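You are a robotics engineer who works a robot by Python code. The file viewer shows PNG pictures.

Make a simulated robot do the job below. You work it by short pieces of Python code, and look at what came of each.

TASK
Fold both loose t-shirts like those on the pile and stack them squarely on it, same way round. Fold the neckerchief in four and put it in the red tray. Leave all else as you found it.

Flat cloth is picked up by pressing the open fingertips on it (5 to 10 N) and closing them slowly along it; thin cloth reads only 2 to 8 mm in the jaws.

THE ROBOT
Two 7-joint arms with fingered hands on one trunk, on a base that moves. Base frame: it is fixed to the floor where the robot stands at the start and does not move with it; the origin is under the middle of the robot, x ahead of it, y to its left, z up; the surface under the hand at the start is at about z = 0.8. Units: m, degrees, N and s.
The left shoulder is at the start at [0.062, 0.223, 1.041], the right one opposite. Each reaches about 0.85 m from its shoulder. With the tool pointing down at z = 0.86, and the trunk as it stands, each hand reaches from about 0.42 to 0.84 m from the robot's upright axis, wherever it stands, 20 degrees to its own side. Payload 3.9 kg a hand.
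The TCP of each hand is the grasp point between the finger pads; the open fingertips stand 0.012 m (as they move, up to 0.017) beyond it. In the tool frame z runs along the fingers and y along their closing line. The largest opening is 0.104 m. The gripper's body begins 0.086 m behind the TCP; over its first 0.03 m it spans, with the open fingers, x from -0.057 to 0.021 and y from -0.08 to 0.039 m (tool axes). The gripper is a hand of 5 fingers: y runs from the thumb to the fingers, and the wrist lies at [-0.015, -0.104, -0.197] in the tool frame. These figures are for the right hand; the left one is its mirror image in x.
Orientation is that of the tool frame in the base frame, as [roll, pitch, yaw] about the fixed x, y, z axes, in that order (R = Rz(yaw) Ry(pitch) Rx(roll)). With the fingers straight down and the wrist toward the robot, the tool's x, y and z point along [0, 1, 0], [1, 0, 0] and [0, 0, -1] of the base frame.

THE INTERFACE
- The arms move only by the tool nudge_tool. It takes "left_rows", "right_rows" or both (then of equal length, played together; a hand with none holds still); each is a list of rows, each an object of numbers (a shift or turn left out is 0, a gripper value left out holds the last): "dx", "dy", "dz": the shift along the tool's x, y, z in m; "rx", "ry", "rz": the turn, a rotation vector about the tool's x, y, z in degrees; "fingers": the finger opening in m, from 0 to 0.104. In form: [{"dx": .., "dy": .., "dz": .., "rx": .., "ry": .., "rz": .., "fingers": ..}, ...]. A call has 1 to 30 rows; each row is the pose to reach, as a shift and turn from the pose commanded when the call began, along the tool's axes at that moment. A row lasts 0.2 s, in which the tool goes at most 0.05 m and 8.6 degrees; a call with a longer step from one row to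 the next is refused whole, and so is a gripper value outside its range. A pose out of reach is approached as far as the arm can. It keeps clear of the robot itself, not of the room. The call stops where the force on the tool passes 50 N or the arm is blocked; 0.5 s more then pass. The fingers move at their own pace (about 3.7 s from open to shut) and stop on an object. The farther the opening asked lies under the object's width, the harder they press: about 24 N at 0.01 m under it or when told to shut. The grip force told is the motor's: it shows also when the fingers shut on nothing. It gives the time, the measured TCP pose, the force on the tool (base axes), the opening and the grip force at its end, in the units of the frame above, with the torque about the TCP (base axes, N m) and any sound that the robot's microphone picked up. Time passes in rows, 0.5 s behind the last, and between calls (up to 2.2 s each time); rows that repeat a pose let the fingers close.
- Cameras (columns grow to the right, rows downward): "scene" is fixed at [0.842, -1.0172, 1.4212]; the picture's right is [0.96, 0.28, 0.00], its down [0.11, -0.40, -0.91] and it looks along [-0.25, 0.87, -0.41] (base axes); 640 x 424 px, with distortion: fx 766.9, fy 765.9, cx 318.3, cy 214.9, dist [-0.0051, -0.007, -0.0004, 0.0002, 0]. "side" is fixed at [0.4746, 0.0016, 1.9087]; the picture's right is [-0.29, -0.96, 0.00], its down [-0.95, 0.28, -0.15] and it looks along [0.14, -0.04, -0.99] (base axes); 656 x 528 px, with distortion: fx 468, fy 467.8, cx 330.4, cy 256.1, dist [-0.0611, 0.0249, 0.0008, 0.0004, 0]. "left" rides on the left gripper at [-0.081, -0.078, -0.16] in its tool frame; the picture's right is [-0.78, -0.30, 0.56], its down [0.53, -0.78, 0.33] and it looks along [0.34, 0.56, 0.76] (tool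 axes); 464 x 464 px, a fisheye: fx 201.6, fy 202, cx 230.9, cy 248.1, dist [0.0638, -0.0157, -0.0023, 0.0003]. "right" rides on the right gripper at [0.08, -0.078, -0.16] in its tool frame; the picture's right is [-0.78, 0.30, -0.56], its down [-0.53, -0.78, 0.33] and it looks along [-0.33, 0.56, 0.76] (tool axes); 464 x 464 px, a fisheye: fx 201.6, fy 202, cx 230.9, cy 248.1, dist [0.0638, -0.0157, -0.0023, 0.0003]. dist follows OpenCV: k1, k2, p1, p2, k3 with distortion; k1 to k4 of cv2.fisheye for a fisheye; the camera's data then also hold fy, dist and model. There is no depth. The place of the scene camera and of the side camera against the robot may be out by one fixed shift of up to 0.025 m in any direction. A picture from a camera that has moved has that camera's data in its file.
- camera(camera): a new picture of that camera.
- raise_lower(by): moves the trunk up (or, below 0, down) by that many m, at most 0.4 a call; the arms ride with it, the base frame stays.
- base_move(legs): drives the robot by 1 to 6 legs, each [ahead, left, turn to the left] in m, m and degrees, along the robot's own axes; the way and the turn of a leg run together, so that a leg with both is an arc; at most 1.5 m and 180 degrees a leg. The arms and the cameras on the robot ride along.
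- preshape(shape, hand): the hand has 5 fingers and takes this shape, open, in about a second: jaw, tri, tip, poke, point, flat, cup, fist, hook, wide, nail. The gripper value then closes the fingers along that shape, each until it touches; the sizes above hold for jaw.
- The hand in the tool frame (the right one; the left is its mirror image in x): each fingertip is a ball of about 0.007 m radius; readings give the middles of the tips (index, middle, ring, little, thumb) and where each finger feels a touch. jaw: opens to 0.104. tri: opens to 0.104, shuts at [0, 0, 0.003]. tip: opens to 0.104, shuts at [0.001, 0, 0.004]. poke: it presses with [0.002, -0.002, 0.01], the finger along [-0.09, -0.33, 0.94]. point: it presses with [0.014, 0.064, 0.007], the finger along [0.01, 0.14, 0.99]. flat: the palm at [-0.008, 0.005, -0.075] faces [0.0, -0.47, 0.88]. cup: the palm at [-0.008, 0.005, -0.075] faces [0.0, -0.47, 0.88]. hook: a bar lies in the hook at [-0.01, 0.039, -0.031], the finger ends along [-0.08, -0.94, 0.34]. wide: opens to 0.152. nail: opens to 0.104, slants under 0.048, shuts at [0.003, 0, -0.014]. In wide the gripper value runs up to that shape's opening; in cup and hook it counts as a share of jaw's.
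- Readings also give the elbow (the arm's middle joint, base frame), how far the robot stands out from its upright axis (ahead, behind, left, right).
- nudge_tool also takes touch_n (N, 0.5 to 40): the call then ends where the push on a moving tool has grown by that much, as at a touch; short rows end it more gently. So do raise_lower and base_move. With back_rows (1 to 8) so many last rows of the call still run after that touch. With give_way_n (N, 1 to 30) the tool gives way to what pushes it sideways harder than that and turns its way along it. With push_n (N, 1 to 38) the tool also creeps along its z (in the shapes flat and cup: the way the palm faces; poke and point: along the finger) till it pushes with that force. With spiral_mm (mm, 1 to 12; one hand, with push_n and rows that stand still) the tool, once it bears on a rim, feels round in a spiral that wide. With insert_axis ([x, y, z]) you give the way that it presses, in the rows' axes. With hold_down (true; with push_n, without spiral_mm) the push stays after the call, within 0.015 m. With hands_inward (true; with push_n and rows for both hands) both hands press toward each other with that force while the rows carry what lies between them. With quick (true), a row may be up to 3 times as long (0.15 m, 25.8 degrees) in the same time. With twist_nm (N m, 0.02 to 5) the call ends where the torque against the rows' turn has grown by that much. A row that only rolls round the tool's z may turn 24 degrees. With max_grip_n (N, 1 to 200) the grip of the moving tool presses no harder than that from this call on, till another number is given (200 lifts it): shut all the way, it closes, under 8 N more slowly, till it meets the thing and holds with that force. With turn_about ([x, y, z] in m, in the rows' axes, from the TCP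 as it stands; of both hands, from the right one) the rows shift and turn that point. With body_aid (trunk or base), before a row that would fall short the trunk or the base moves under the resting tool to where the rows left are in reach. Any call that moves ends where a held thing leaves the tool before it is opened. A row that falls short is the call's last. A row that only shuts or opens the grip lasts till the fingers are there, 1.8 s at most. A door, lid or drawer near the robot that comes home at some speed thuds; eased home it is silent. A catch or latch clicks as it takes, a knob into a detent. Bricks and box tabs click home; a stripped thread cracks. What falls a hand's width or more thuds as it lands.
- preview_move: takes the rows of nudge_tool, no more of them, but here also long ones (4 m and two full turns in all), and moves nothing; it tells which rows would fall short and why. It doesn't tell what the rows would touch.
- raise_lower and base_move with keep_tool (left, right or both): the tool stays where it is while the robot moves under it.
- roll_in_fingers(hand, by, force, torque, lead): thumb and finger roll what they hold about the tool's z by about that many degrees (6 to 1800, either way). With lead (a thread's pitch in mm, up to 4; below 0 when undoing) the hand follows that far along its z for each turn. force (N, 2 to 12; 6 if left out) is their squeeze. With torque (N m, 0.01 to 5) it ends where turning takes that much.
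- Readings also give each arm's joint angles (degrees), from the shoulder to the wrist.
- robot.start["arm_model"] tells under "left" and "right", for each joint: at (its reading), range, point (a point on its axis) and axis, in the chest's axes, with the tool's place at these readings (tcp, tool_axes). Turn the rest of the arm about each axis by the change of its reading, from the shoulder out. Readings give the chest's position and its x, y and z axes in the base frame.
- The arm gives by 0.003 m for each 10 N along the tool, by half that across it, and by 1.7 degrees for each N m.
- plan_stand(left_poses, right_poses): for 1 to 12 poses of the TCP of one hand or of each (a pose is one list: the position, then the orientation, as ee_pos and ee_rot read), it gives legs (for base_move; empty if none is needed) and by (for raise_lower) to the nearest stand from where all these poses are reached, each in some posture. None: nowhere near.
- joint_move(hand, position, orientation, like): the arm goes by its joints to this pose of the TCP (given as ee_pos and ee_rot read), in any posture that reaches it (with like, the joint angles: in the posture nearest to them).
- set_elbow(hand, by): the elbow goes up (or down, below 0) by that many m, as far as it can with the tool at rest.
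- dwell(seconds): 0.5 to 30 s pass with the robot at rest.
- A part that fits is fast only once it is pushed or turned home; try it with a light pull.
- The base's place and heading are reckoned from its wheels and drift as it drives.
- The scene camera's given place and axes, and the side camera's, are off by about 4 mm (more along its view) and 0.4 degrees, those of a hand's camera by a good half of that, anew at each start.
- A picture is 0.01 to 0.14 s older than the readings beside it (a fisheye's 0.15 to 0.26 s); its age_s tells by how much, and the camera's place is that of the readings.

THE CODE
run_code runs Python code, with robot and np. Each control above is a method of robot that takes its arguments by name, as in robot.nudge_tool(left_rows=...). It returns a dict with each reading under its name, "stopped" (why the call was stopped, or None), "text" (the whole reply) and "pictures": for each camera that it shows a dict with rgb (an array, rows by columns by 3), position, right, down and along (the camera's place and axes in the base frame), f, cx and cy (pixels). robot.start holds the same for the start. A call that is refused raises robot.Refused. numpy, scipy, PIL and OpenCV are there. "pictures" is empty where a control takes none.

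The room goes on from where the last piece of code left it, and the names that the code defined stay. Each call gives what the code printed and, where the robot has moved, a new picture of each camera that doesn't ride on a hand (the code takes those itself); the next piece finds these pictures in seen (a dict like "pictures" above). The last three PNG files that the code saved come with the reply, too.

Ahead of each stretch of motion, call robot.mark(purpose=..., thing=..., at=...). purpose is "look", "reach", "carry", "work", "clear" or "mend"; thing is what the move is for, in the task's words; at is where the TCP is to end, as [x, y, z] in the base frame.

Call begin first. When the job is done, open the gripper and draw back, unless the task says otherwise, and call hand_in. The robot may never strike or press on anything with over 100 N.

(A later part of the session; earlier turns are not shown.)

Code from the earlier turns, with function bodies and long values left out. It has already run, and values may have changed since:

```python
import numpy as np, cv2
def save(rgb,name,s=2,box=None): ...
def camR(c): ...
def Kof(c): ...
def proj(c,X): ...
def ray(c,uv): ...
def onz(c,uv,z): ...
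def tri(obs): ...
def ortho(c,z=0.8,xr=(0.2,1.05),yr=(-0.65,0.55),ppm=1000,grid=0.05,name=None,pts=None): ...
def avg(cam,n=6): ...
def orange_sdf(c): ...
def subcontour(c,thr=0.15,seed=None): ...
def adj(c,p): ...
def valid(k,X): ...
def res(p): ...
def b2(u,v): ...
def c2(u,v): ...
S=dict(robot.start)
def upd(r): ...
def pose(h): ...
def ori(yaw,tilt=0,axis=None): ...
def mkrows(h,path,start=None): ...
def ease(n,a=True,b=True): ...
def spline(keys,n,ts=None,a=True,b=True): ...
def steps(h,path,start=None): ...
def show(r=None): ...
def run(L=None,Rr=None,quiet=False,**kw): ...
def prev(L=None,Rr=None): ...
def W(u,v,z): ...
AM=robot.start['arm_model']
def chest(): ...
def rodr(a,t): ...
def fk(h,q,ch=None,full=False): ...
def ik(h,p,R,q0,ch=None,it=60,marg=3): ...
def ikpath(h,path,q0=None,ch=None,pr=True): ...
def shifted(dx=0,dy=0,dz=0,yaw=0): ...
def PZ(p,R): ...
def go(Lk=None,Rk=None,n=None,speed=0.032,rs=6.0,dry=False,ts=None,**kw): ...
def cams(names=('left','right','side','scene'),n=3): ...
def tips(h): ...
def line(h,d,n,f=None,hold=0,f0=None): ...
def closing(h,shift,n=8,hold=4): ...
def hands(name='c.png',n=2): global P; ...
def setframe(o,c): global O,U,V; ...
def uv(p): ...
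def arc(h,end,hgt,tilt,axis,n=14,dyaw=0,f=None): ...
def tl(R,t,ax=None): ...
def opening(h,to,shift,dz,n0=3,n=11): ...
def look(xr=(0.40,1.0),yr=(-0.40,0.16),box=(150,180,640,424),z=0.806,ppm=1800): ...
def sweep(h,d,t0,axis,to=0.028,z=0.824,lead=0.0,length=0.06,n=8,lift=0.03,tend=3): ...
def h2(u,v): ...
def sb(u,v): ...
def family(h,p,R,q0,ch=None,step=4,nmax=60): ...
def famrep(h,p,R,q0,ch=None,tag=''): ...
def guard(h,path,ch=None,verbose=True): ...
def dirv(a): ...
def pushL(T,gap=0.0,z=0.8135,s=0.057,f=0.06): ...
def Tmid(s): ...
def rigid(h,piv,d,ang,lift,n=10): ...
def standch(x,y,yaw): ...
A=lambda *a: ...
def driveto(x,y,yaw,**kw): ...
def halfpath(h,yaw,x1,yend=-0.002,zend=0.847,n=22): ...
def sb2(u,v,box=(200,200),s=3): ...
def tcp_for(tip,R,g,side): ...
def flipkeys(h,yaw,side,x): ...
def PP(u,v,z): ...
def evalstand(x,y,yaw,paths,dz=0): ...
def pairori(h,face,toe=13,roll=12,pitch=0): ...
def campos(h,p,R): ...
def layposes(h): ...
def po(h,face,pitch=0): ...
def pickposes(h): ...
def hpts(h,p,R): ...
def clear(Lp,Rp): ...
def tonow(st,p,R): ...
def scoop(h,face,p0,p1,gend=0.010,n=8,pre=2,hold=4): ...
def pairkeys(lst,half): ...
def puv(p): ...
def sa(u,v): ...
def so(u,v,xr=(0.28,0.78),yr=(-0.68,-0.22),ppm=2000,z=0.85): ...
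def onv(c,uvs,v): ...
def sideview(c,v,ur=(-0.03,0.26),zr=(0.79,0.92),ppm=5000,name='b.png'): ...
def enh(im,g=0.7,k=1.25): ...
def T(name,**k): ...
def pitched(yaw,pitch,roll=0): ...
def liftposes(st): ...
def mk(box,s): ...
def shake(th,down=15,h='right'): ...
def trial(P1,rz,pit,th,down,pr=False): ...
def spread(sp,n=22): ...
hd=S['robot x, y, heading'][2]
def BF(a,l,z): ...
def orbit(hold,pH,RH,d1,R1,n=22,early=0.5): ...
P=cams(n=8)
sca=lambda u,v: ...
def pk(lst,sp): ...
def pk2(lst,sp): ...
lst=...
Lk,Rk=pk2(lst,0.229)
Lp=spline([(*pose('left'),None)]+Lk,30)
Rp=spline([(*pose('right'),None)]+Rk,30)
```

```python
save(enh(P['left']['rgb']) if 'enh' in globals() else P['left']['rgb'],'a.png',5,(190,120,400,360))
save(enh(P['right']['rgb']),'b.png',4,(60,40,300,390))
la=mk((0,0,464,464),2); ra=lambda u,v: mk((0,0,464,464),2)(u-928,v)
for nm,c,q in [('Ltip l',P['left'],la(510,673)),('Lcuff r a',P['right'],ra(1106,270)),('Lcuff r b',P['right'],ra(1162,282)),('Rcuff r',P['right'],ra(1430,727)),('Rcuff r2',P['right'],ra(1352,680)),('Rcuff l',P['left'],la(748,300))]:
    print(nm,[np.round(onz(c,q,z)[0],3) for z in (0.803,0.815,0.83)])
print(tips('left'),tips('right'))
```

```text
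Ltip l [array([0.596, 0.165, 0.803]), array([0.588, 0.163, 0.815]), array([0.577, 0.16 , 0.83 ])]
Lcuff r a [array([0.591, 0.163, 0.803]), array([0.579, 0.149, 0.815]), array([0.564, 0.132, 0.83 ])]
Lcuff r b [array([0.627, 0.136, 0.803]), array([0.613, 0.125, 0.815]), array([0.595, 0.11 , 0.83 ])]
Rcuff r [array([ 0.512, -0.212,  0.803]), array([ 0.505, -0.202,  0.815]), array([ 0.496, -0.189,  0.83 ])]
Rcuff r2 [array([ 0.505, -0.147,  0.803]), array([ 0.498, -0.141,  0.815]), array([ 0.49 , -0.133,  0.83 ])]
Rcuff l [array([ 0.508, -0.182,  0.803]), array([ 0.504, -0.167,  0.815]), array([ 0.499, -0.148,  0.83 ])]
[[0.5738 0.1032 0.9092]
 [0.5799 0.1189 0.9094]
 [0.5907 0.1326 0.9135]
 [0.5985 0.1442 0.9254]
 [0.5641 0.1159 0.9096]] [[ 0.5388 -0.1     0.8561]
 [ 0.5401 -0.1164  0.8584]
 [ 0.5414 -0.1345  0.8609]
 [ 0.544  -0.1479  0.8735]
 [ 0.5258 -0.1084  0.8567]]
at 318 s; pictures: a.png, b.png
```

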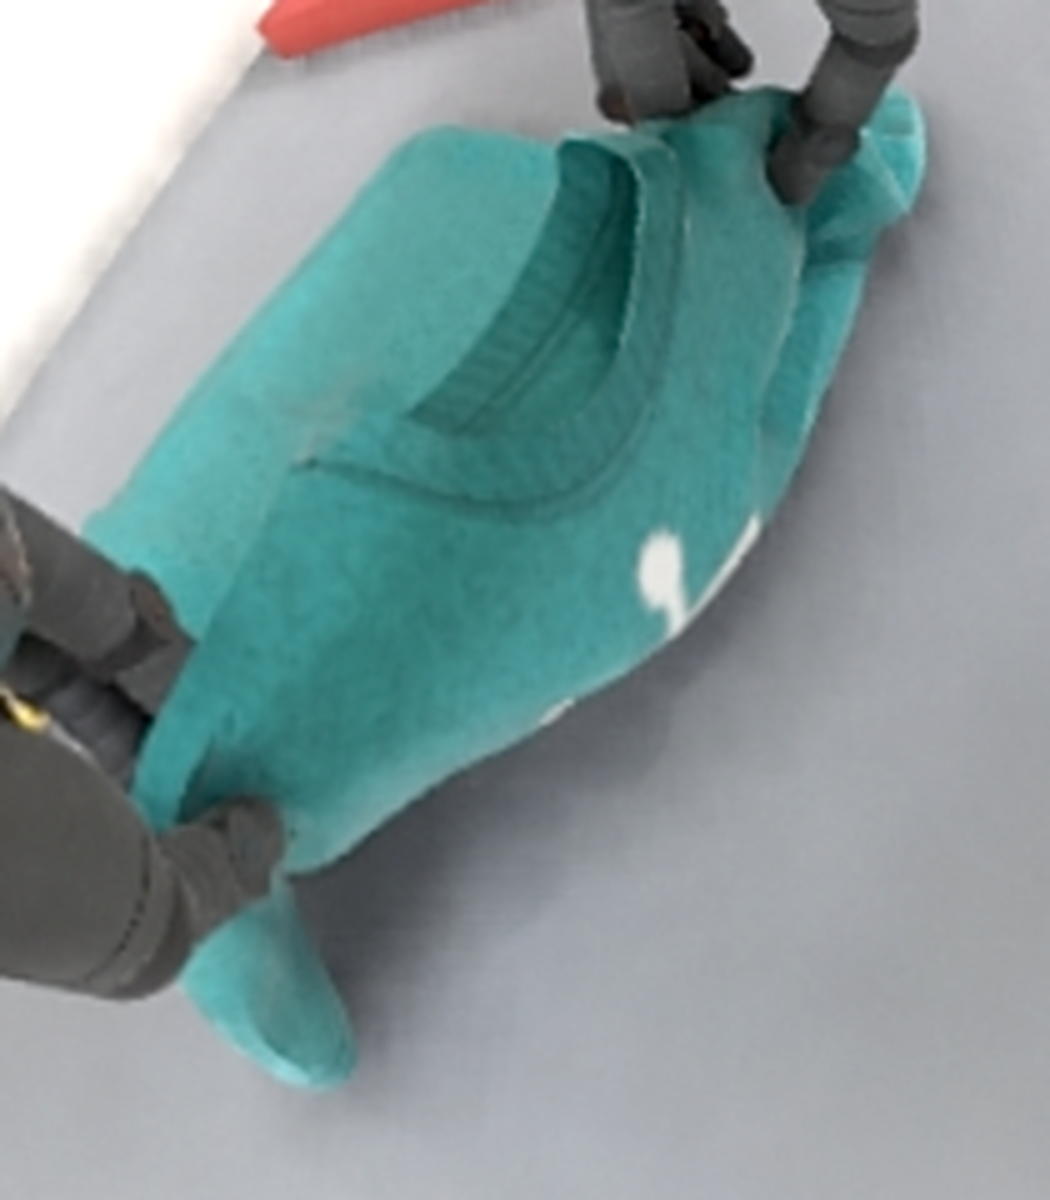

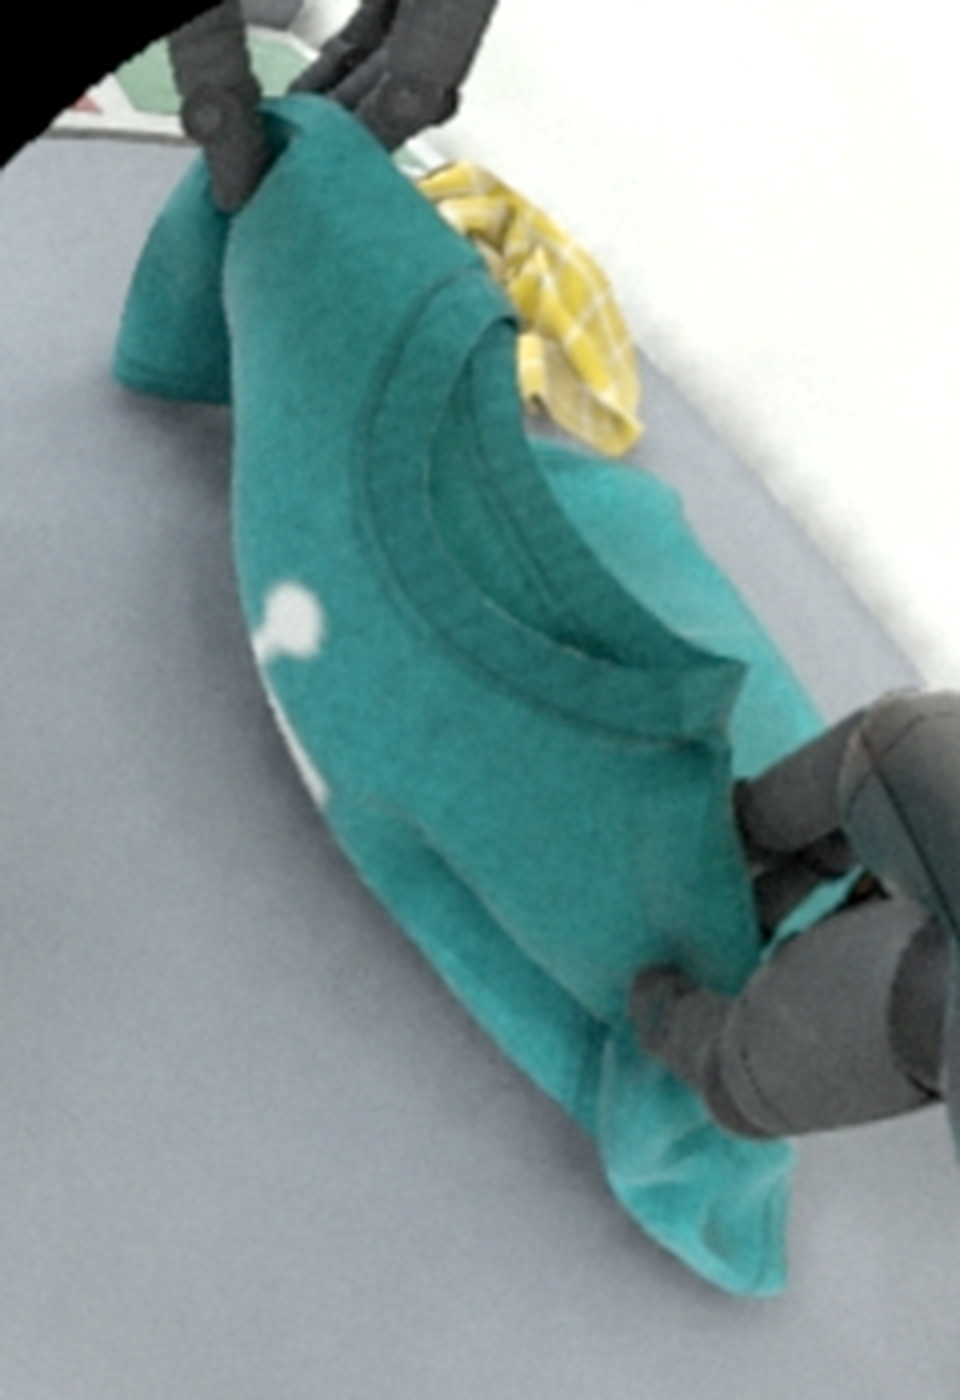

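```python
robot.mark(purpose='carry',thing='teal t-shirt',at=[0.455,0.105,0.836])
r=upd(robot.base_move(legs=[[-0.06,0,0]])); show(r); print(S['robot x, y, heading'])
b=S['robot x, y, heading']; cb=A(b[0],b[1],0); hd=b[2]
Lk=[(A(0.485,0.113,0.868),pairori('left',hd,29,3,12),None),(A(0.453,0.103,0.834),pairori('left',hd,30,3,12),None)]
Rk=[(A(0.435,-0.104,0.845),pairori('right',hd,29,3,12),None),(A(0.396,-0.116,0.833),pairori('right',hd,30,3,12),None)]
Lp=spline([(*pose('left'),None)]+Lk,10,[0,0.5,1]); Rp=spline([(*pose('right'),None)]+Rk,10,[0,0.5,1])
guard('left',Lp); guard('right',Rp); print(clear(Lp,Rp)); prev(Lp,Rp); print(AM['left']['range'],AM['right']['range'])
```

```text
left [0.5096 0.1292 0.911 ] [168.0, -2.9, 48.4] F [0.2, -0.3, -0.7] gap 0.0057 grip 11.8 q [87.1, 73.6, -102.0, 137.6, 34.0, -46.3, 56.3]
right [ 0.4719 -0.095   0.8578] [166.9, 3.2, 103.7] F [-0.2, 0.3, -0.2] gap 0.0078 grip 11.9 q [72.1, 36.6, -96.5, 127.3, 16.0, -70.6, 75.2]
[0.0756, 0.0289, -13.4]
left margins [ 84  74  41   4 131  63 101] elbow z>=1.10 wrist z>=1.01 err 0.000 end q [  70   66 -106  140    6  -52   71]
right margins [ 98  60  45   6 148  44  96] elbow z>=1.05 wrist z>=1.01 err 0.000 end q [  66   45 -102  138    6  -71   76]
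[0.133 0.131 0.128 0.127 0.127 0.127 0.128 0.13  0.132 0.133]
every row is in reach
left fingertips at the last pose, as now bent (base frame): [[0.457, 0.091, 0.832], [0.465, 0.108, 0.832], [0.475, 0.121, 0.836], [0.484, 0.132, 0.849], [0.449, 0.105, 0.833]]
right fingertips at the last pose, as now bent (base frame): [[0.404, -0.106, 0.83], [0.407, -0.123, 0.833], [0.408, -0.14, 0.835], [0.413, -0.154, 0.848], [0.393, -0.116, 0.832]]
[[-66.0, 170.0], [-23.0, 147.0], [-147.0, 147.0], [2.0, 144.0], [-164.0, 164.0], [-115.0, 115.0], [-172.0, 172.0]] [[-66.0, 170.0], [-23.0, 147.0], [-147.0, 147.0], [2.0, 144.0], [-164.0, 164.0], [-115.0, 115.0], [-172.0, 172.0]]
at 319 s; pictures: scene, side
```

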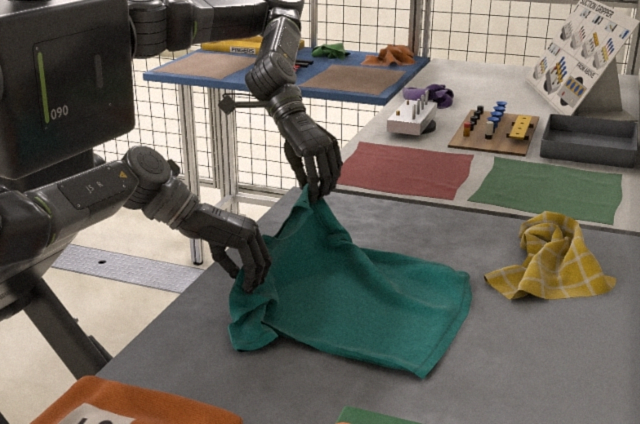

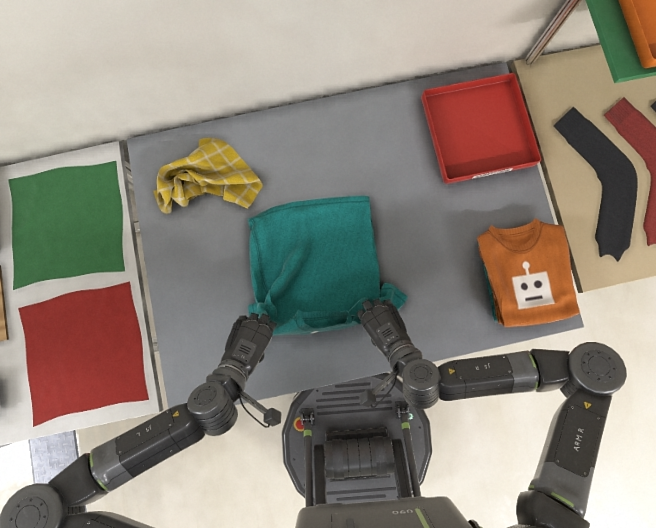

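```python
look(xr=(0.30,0.90),yr=(-0.35,0.30),box=(170,170,520,400),ppm=1600)
```

```text
at 319 s; pictures: c.png, a.png, b.png
```

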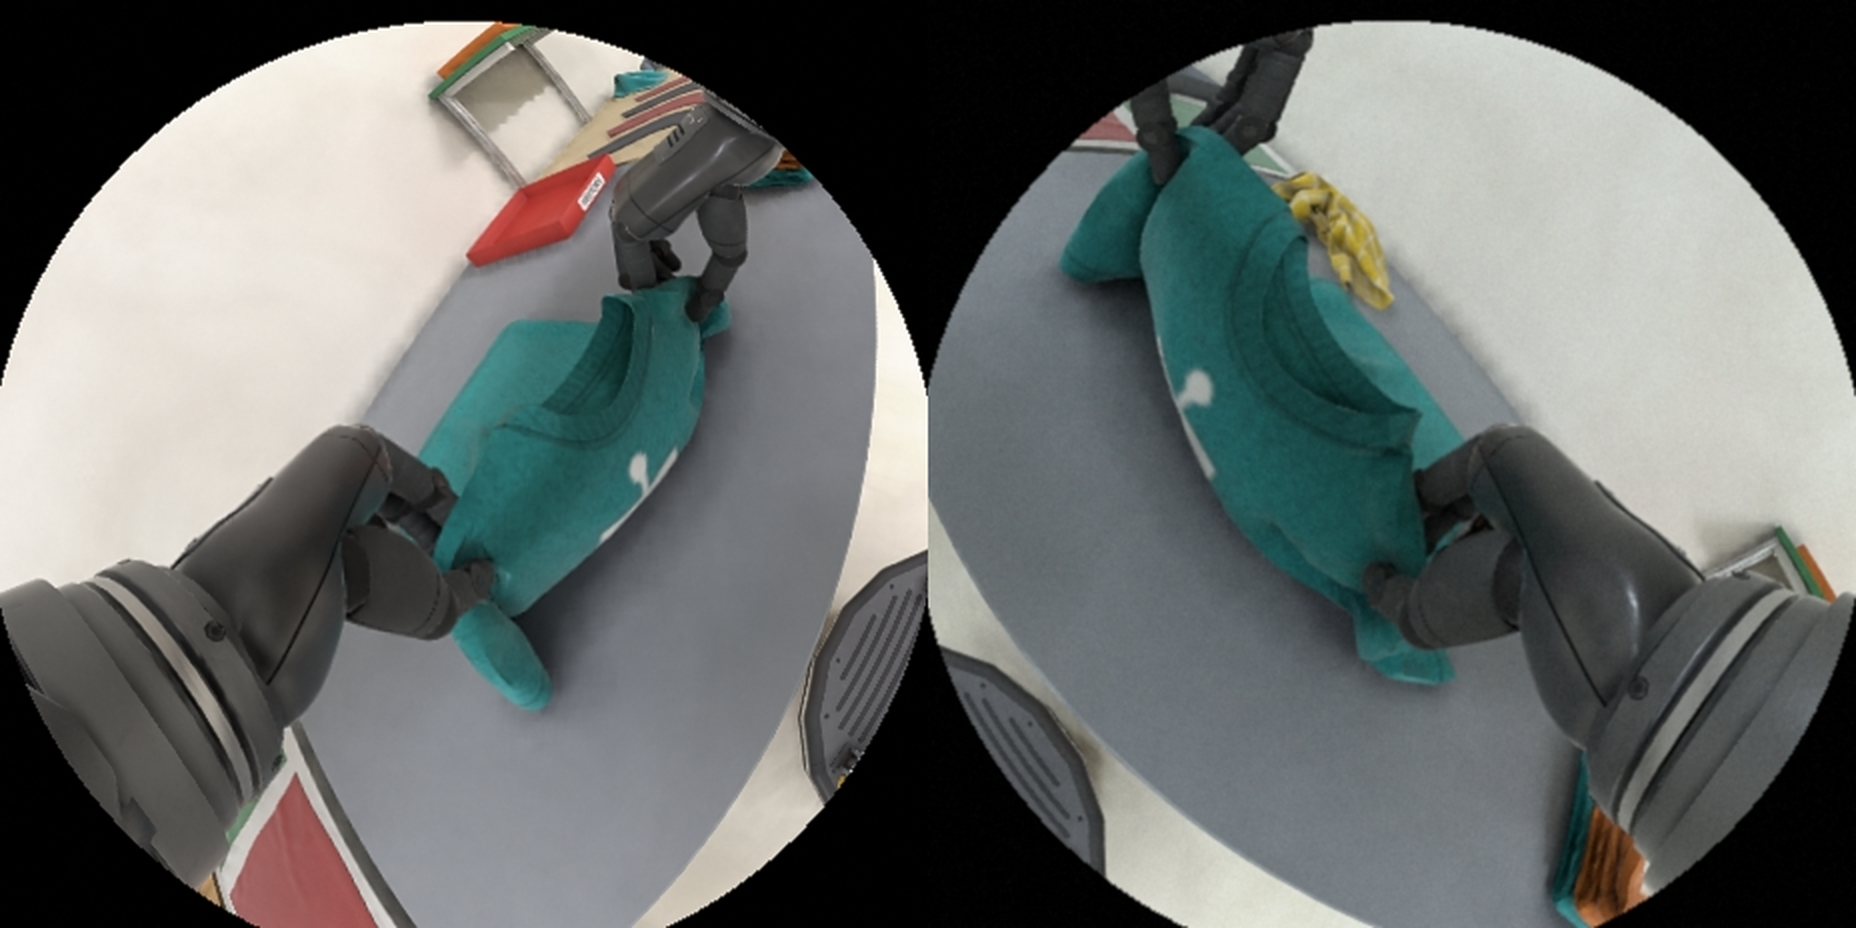

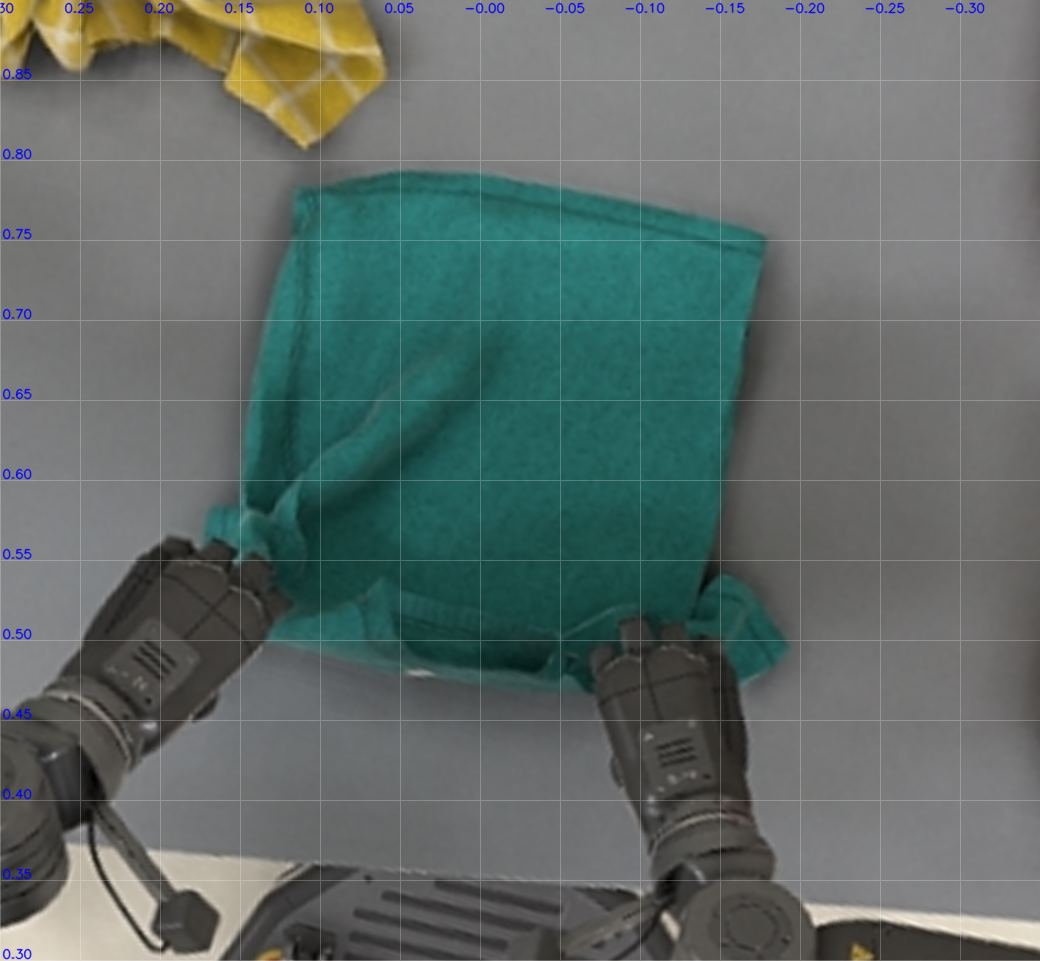

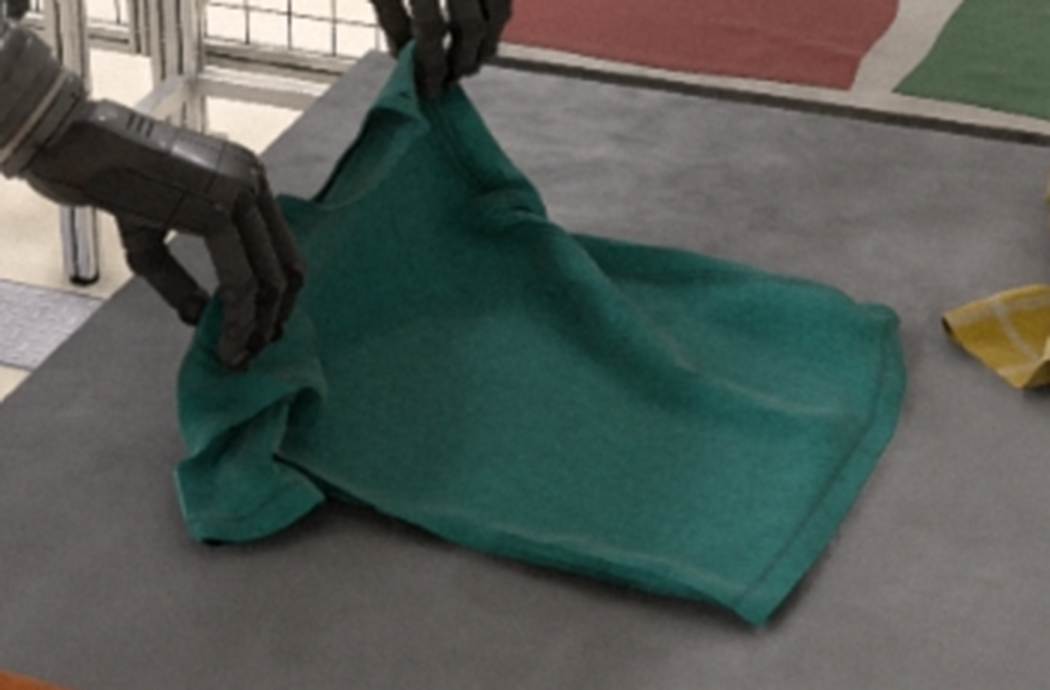

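```python
Lk=[(A(0.470,0.118,0.868),pairori('left',hd,30,3,8),None),(A(0.428,0.110,0.832),pairori('left',hd,30,3,3),None)]
Rk=[(A(0.430,-0.104,0.845),pairori('right',hd,29,3,9),None),(A(0.388,-0.113,0.831),pairori('right',hd,30,3,6),None)]
Lp=spline([(*pose('left'),None)]+Lk,10,[0,0.5,1]); Rp=spline([(*pose('right'),None)]+Rk,10,[0,0.5,1])
guard('left',Lp); guard('right',Rp); r=prev(Lp,Rp)
if 'every row' in r['text']:
    robot.mark(purpose='carry',thing='teal t-shirt',at=[0.428,0.110,0.832])
    run(Lp,Rp,max_grip_n=12)
    look(xr=(0.30,0.90),yr=(-0.35,0.30),box=(150,170,520,400),ppm=1600)
```

```text
left margins [ 84  74  40   3 131  63 105] elbow z>=1.11 wrist z>=1.02 err 0.000 end q [  75   67 -107  141   20  -52   67]
right margins [ 98  60  46   7 147  45  97] elbow z>=1.05 wrist z>=1.01 err 0.000 end q [  68   45 -101  137   15  -69   75]
every row is in reach
left fingertips at the last pose, as now bent (base frame): [[0.432, 0.098, 0.829], [0.439, 0.115, 0.829], [0.45, 0.128, 0.831], [0.461, 0.139, 0.843], [0.424, 0.112, 0.831]]
right fingertips at the last pose, as now bent (base frame): [[0.396, -0.103, 0.828], [0.399, -0.12, 0.83], [0.401, -0.137, 0.831], [0.406, -0.151, 0.844], [0.385, -0.113, 0.83]]
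left [0.4282 0.11   0.8323] [175.8, 1.1, 46.5] F [0.1, 0.3, -0.1] gap 0.0057 grip 12.0 q [73.4, 67.4, -105.5, 141.4, 20.4, -52.2, 66.7]
right [ 0.3878 -0.1131  0.8307] [173.4, 0.2, 106.6] F [-0.2, 0.0, -0.1] gap 0.0078 grip 11.7 q [68.2, 45.3, -100.5, 137.8, 15.2, -70.0, 75.5]
at 322 s; pictures: scene, side, c.png, a.png, b.png
```

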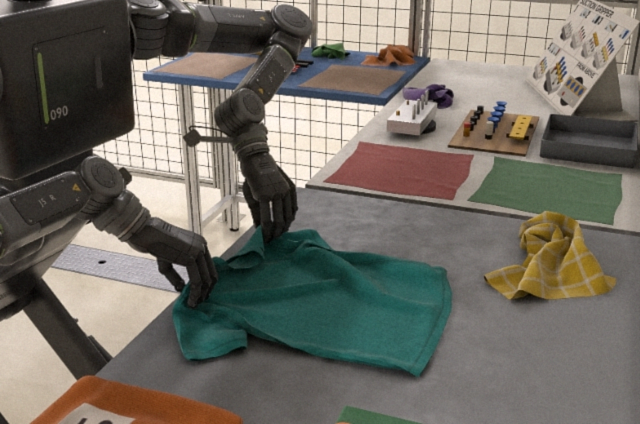

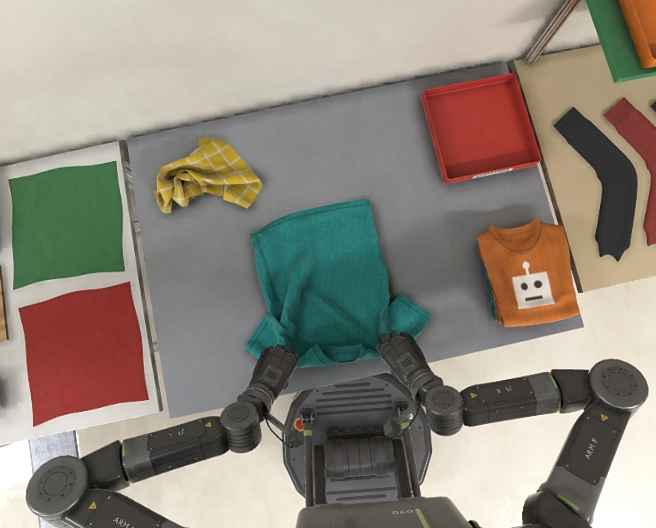

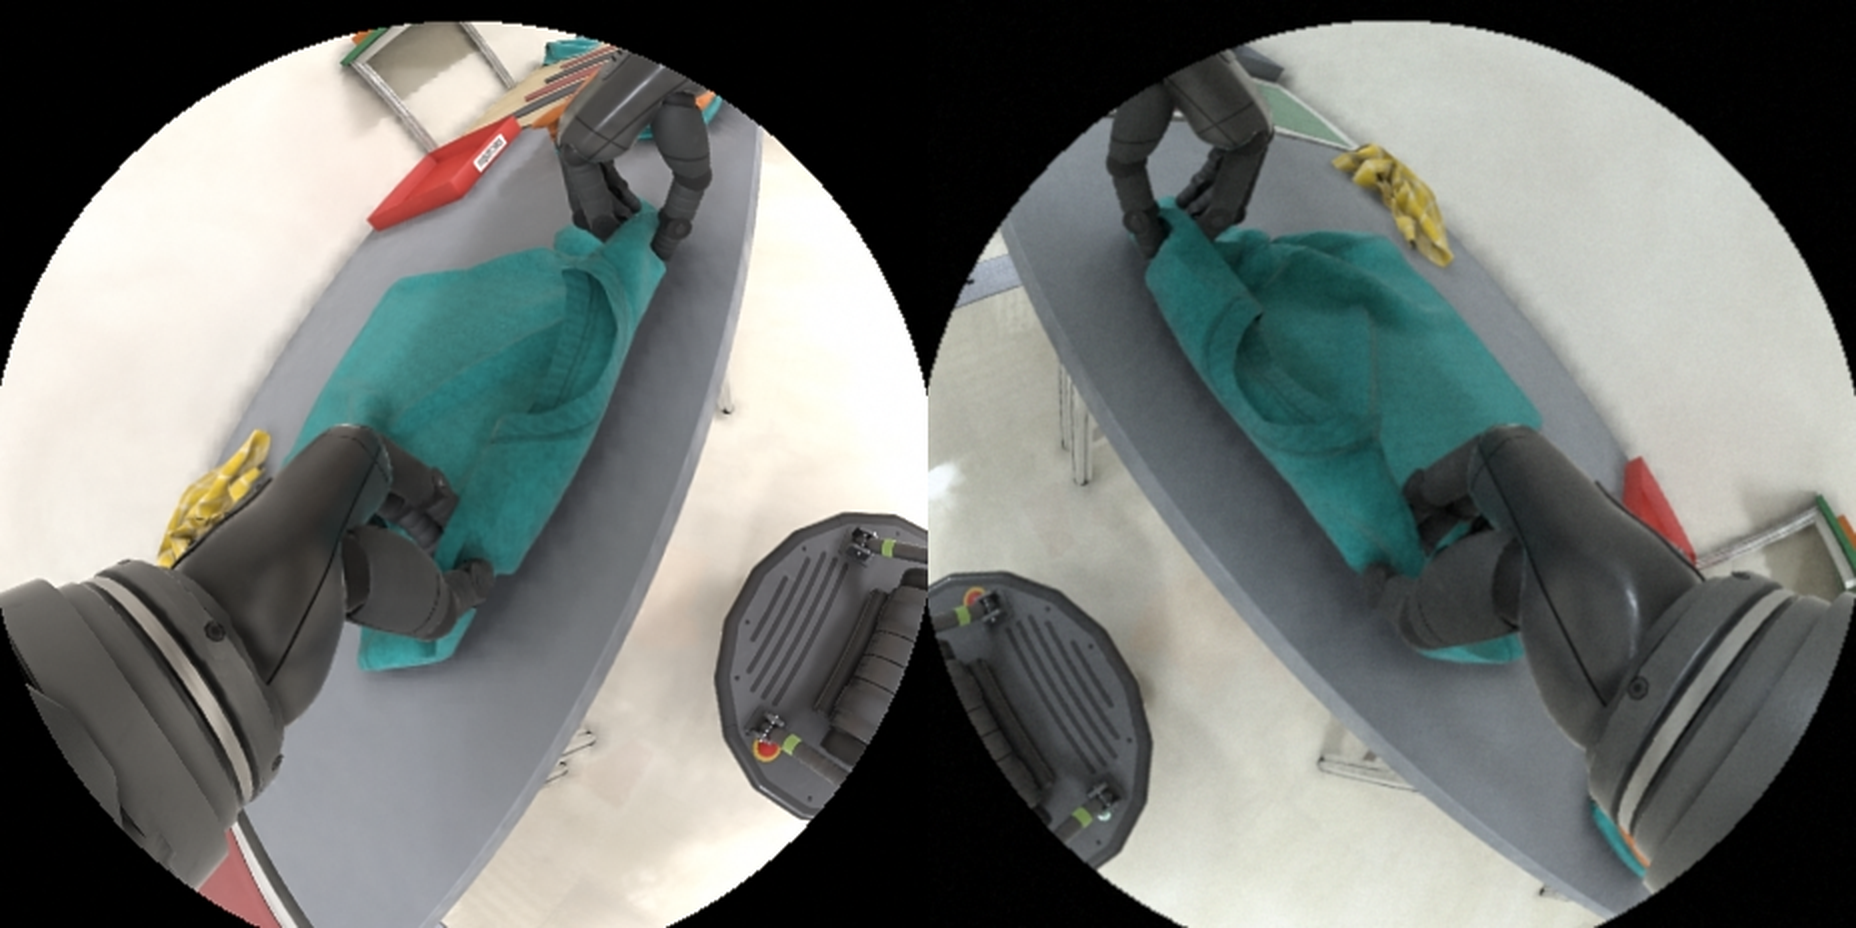

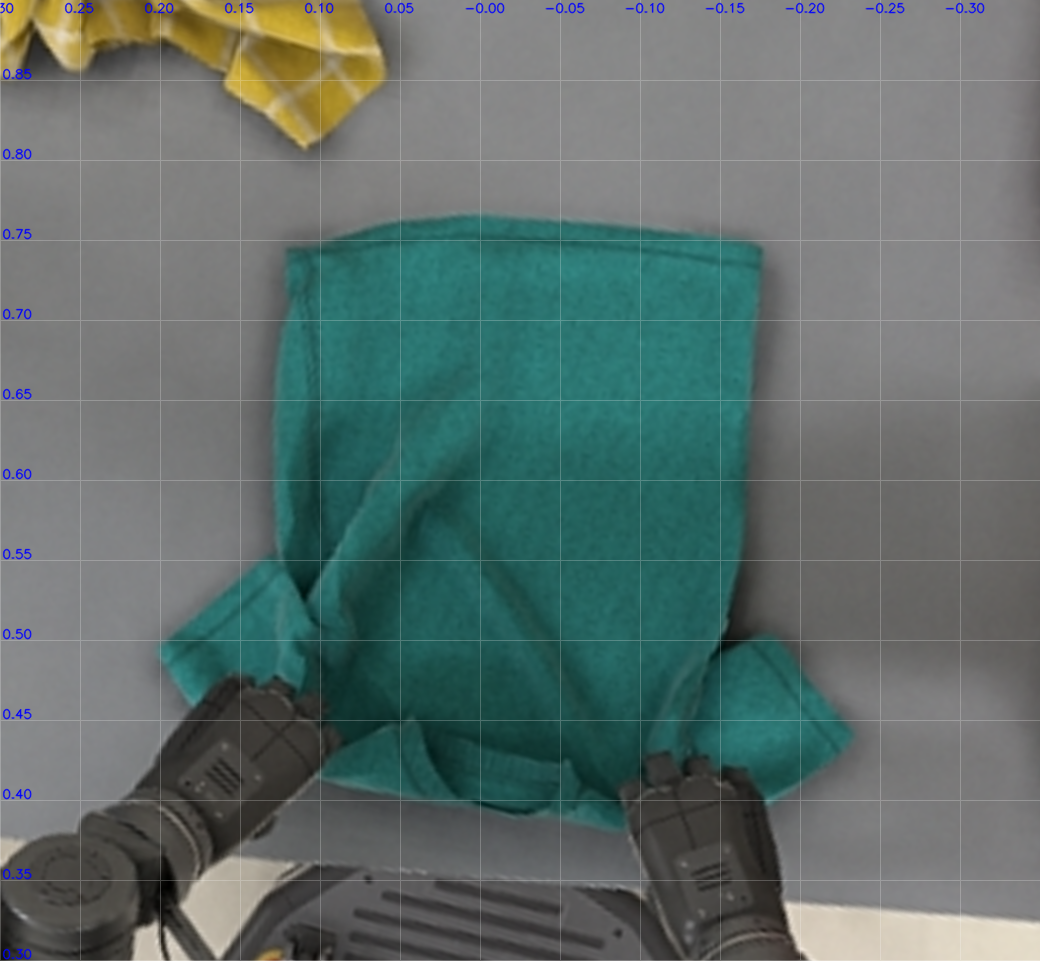

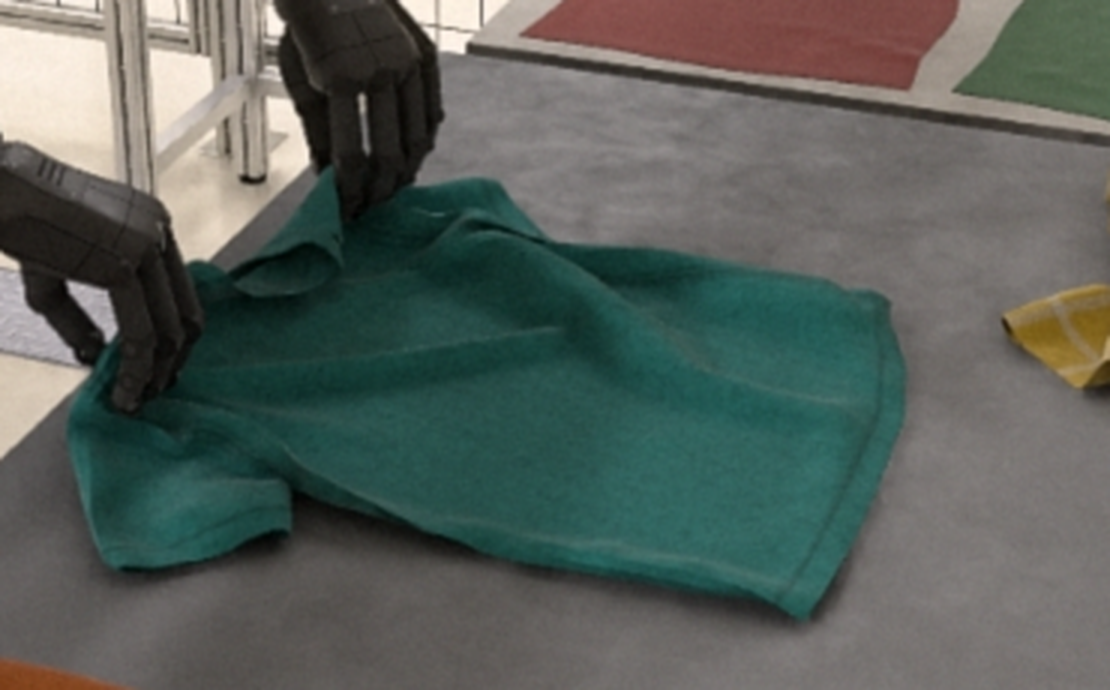

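```python
print(S['trunk travel left (down, up)'],S['chest position'])
ax=-8.0; Ux=dirv(ax)
def relkeys(h):
    p,R=pose(h); g0=S[h+'_finger_gap']; t0=p+R.apply([0,g0/2+0.0075,0.004]); ks=[]
    for (du,z,toe,pit,g) in [(0.003,0.828,28,-2,0.022),(0.004,0.820,24,-10,0.044),(-0.012,0.816,22,-17,0.044),(-0.04,0.815,22,-26,0.044),(-0.068,0.814,22,-33,0.044),(-0.072,0.845,22,-33,0.044)]:
        Q=pairori(h,hd,toe,3,pit); t=t0+Ux*du; t[2]=z
        ks.append((tcp_for(t,Q,g,1),Q,0.044))
    return ks
ts=[0,3,6,8.5,11.5,14.5,17]
Lp=spline([(*pose('left'),None)]+relkeys('left'),20,ts,a=False); Rp=spline([(*pose('right'),None)]+relkeys('right'),20,ts,a=False)
guard('left',Lp); guard('right',Rp); print(clear(Lp,Rp)); r=prev(Lp,Rp); print(steps('left',Lp))
```

```text
[-0.275, 0.116] [0.0619, 0.0318, 1.1596]
left margins [ 84  80  41   3  89  51 106] elbow z>=1.11 wrist z>=1.02 err 0.000 end q [  86   63 -104  139   75  -64   60]
right margins [92 67 47  7 93 43 97] elbow z>=1.06 wrist z>=1.02 err 0.000 end q [ 78  46 -93 134  71 -72  73]
[0.133 0.132 0.132 0.13  0.128 0.125 0.123 0.119 0.115 0.115 0.115 0.115
 0.115 0.115 0.115 0.115 0.115 0.115 0.115 0.115]
every row is in reach
left fingertips at the last pose, as now bent (base frame): [[0.349, 0.118, 0.855], [0.354, 0.135, 0.855], [0.363, 0.15, 0.853], [0.378, 0.161, 0.859], [0.343, 0.129, 0.865]]
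right fingertips at the last pose, as now bent (base frame): [[0.311, -0.096, 0.856], [0.311, -0.113, 0.854], [0.311, -0.131, 0.853], [0.321, -0.147, 0.858], [0.302, -0.105, 0.864]]
[np.float64(0.009820571805390324), np.float64(2.843120967218001)]
at 322 s; pictures: scene, side
```

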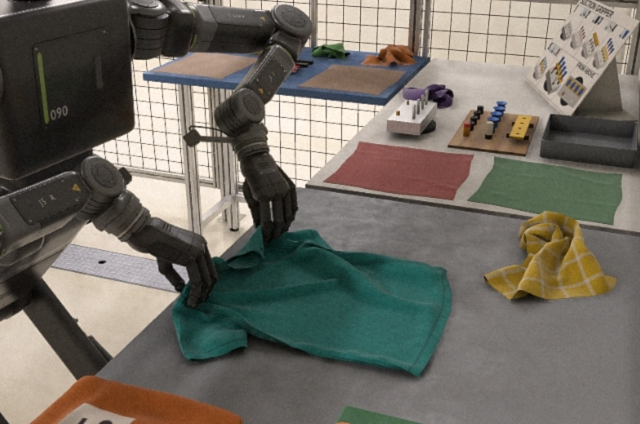

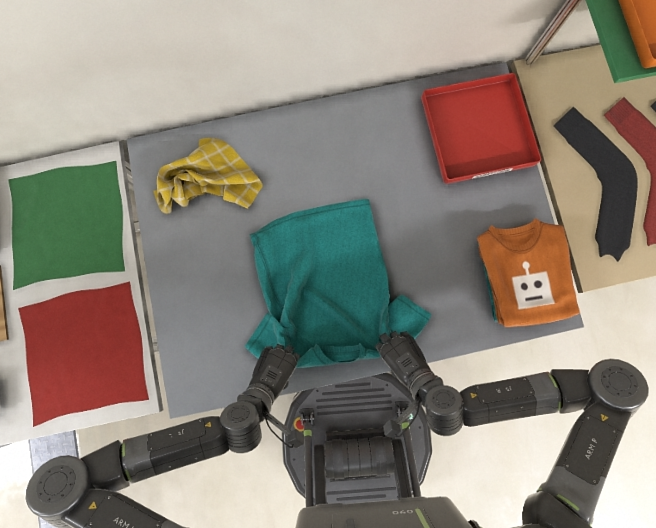

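```python
def relkeys(h):
    p,R=pose(h); g0=S[h+'_finger_gap']; t0=p+R.apply([0,g0/2+0.0075,0.004]); ks=[]
    for (du,z,toe,pit,g) in [(0.003,0.828,28,-2,0.022),(0.003,0.823,24,-9,0.044),(-0.012,0.821,22,-16,0.044),(-0.04,0.819,22,-25,0.044),(-0.066,0.817,22,-32,0.044),(-0.072,0.86,22,-32,0.044)]:
        Q=pairori(h,hd,toe,3,pit); t=t0+Ux*du; t[2]=z
        ks.append((tcp_for(t,Q,g,1),Q,0.044))
    return ks
ts=[0,3,6,8.5,11.5,14.5,17.5]
Lp=spline([(*pose('left'),None)]+relkeys('left'),19,ts,a=False); Rp=spline([(*pose('right'),None)]+relkeys('right'),19,ts,a=False)
guard('left',Lp); guard('right',Rp); r=prev(Lp,Rp)
if 'every row' in r['text']:
    robot.mark(purpose='clear',thing='teal t-shirt',at=[float(v) for v in Lp[-1][0]])
    run(Lp,Rp)
    look(xr=(0.28,0.88),yr=(-0.35,0.30),box=(120,170,490,400),ppm=1600)
```

```text
left margins [ 82  80  41   3  88  50 106] elbow z>=1.11 wrist z>=1.02 err 0.000 end q [  88   64 -102  140   76  -65   61]
right margins [91 67 47  7 92 41 96] elbow z>=1.06 wrist z>=1.02 err 0.000 end q [ 79  46 -91 136  72 -74  74]
every row is in reach
left fingertips at the last pose, as now bent (base frame): [[0.349, 0.118, 0.87], [0.354, 0.135, 0.869], [0.363, 0.15, 0.868], [0.378, 0.161, 0.874], [0.343, 0.129, 0.879]]
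right fingertips at the last pose, as now bent (base frame): [[0.311, -0.096, 0.87], [0.311, -0.113, 0.869], [0.311, -0.131, 0.868], [0.32, -0.147, 0.873], [0.302, -0.105, 0.879]]
left [0.3466 0.1283 0.8764] [-150.9, 13.8, 59.0] F [-0.2, 0.2, -0.1] gap 0.0432 grip 0.0 q [88.2, 64.2, -102.6, 140.8, 75.5, -65.3, 61.1]
right [ 0.3047 -0.1057  0.877 ] [-150.9, -13.5, 94.2] F [-0.2, 0.0, -0.2] gap 0.0421 grip 0.1 q [78.2, 45.6, -90.5, 136.0, 71.1, -74.6, 74.6]
at 327 s; pictures: scene, side, c.png, a.png, b.png
```

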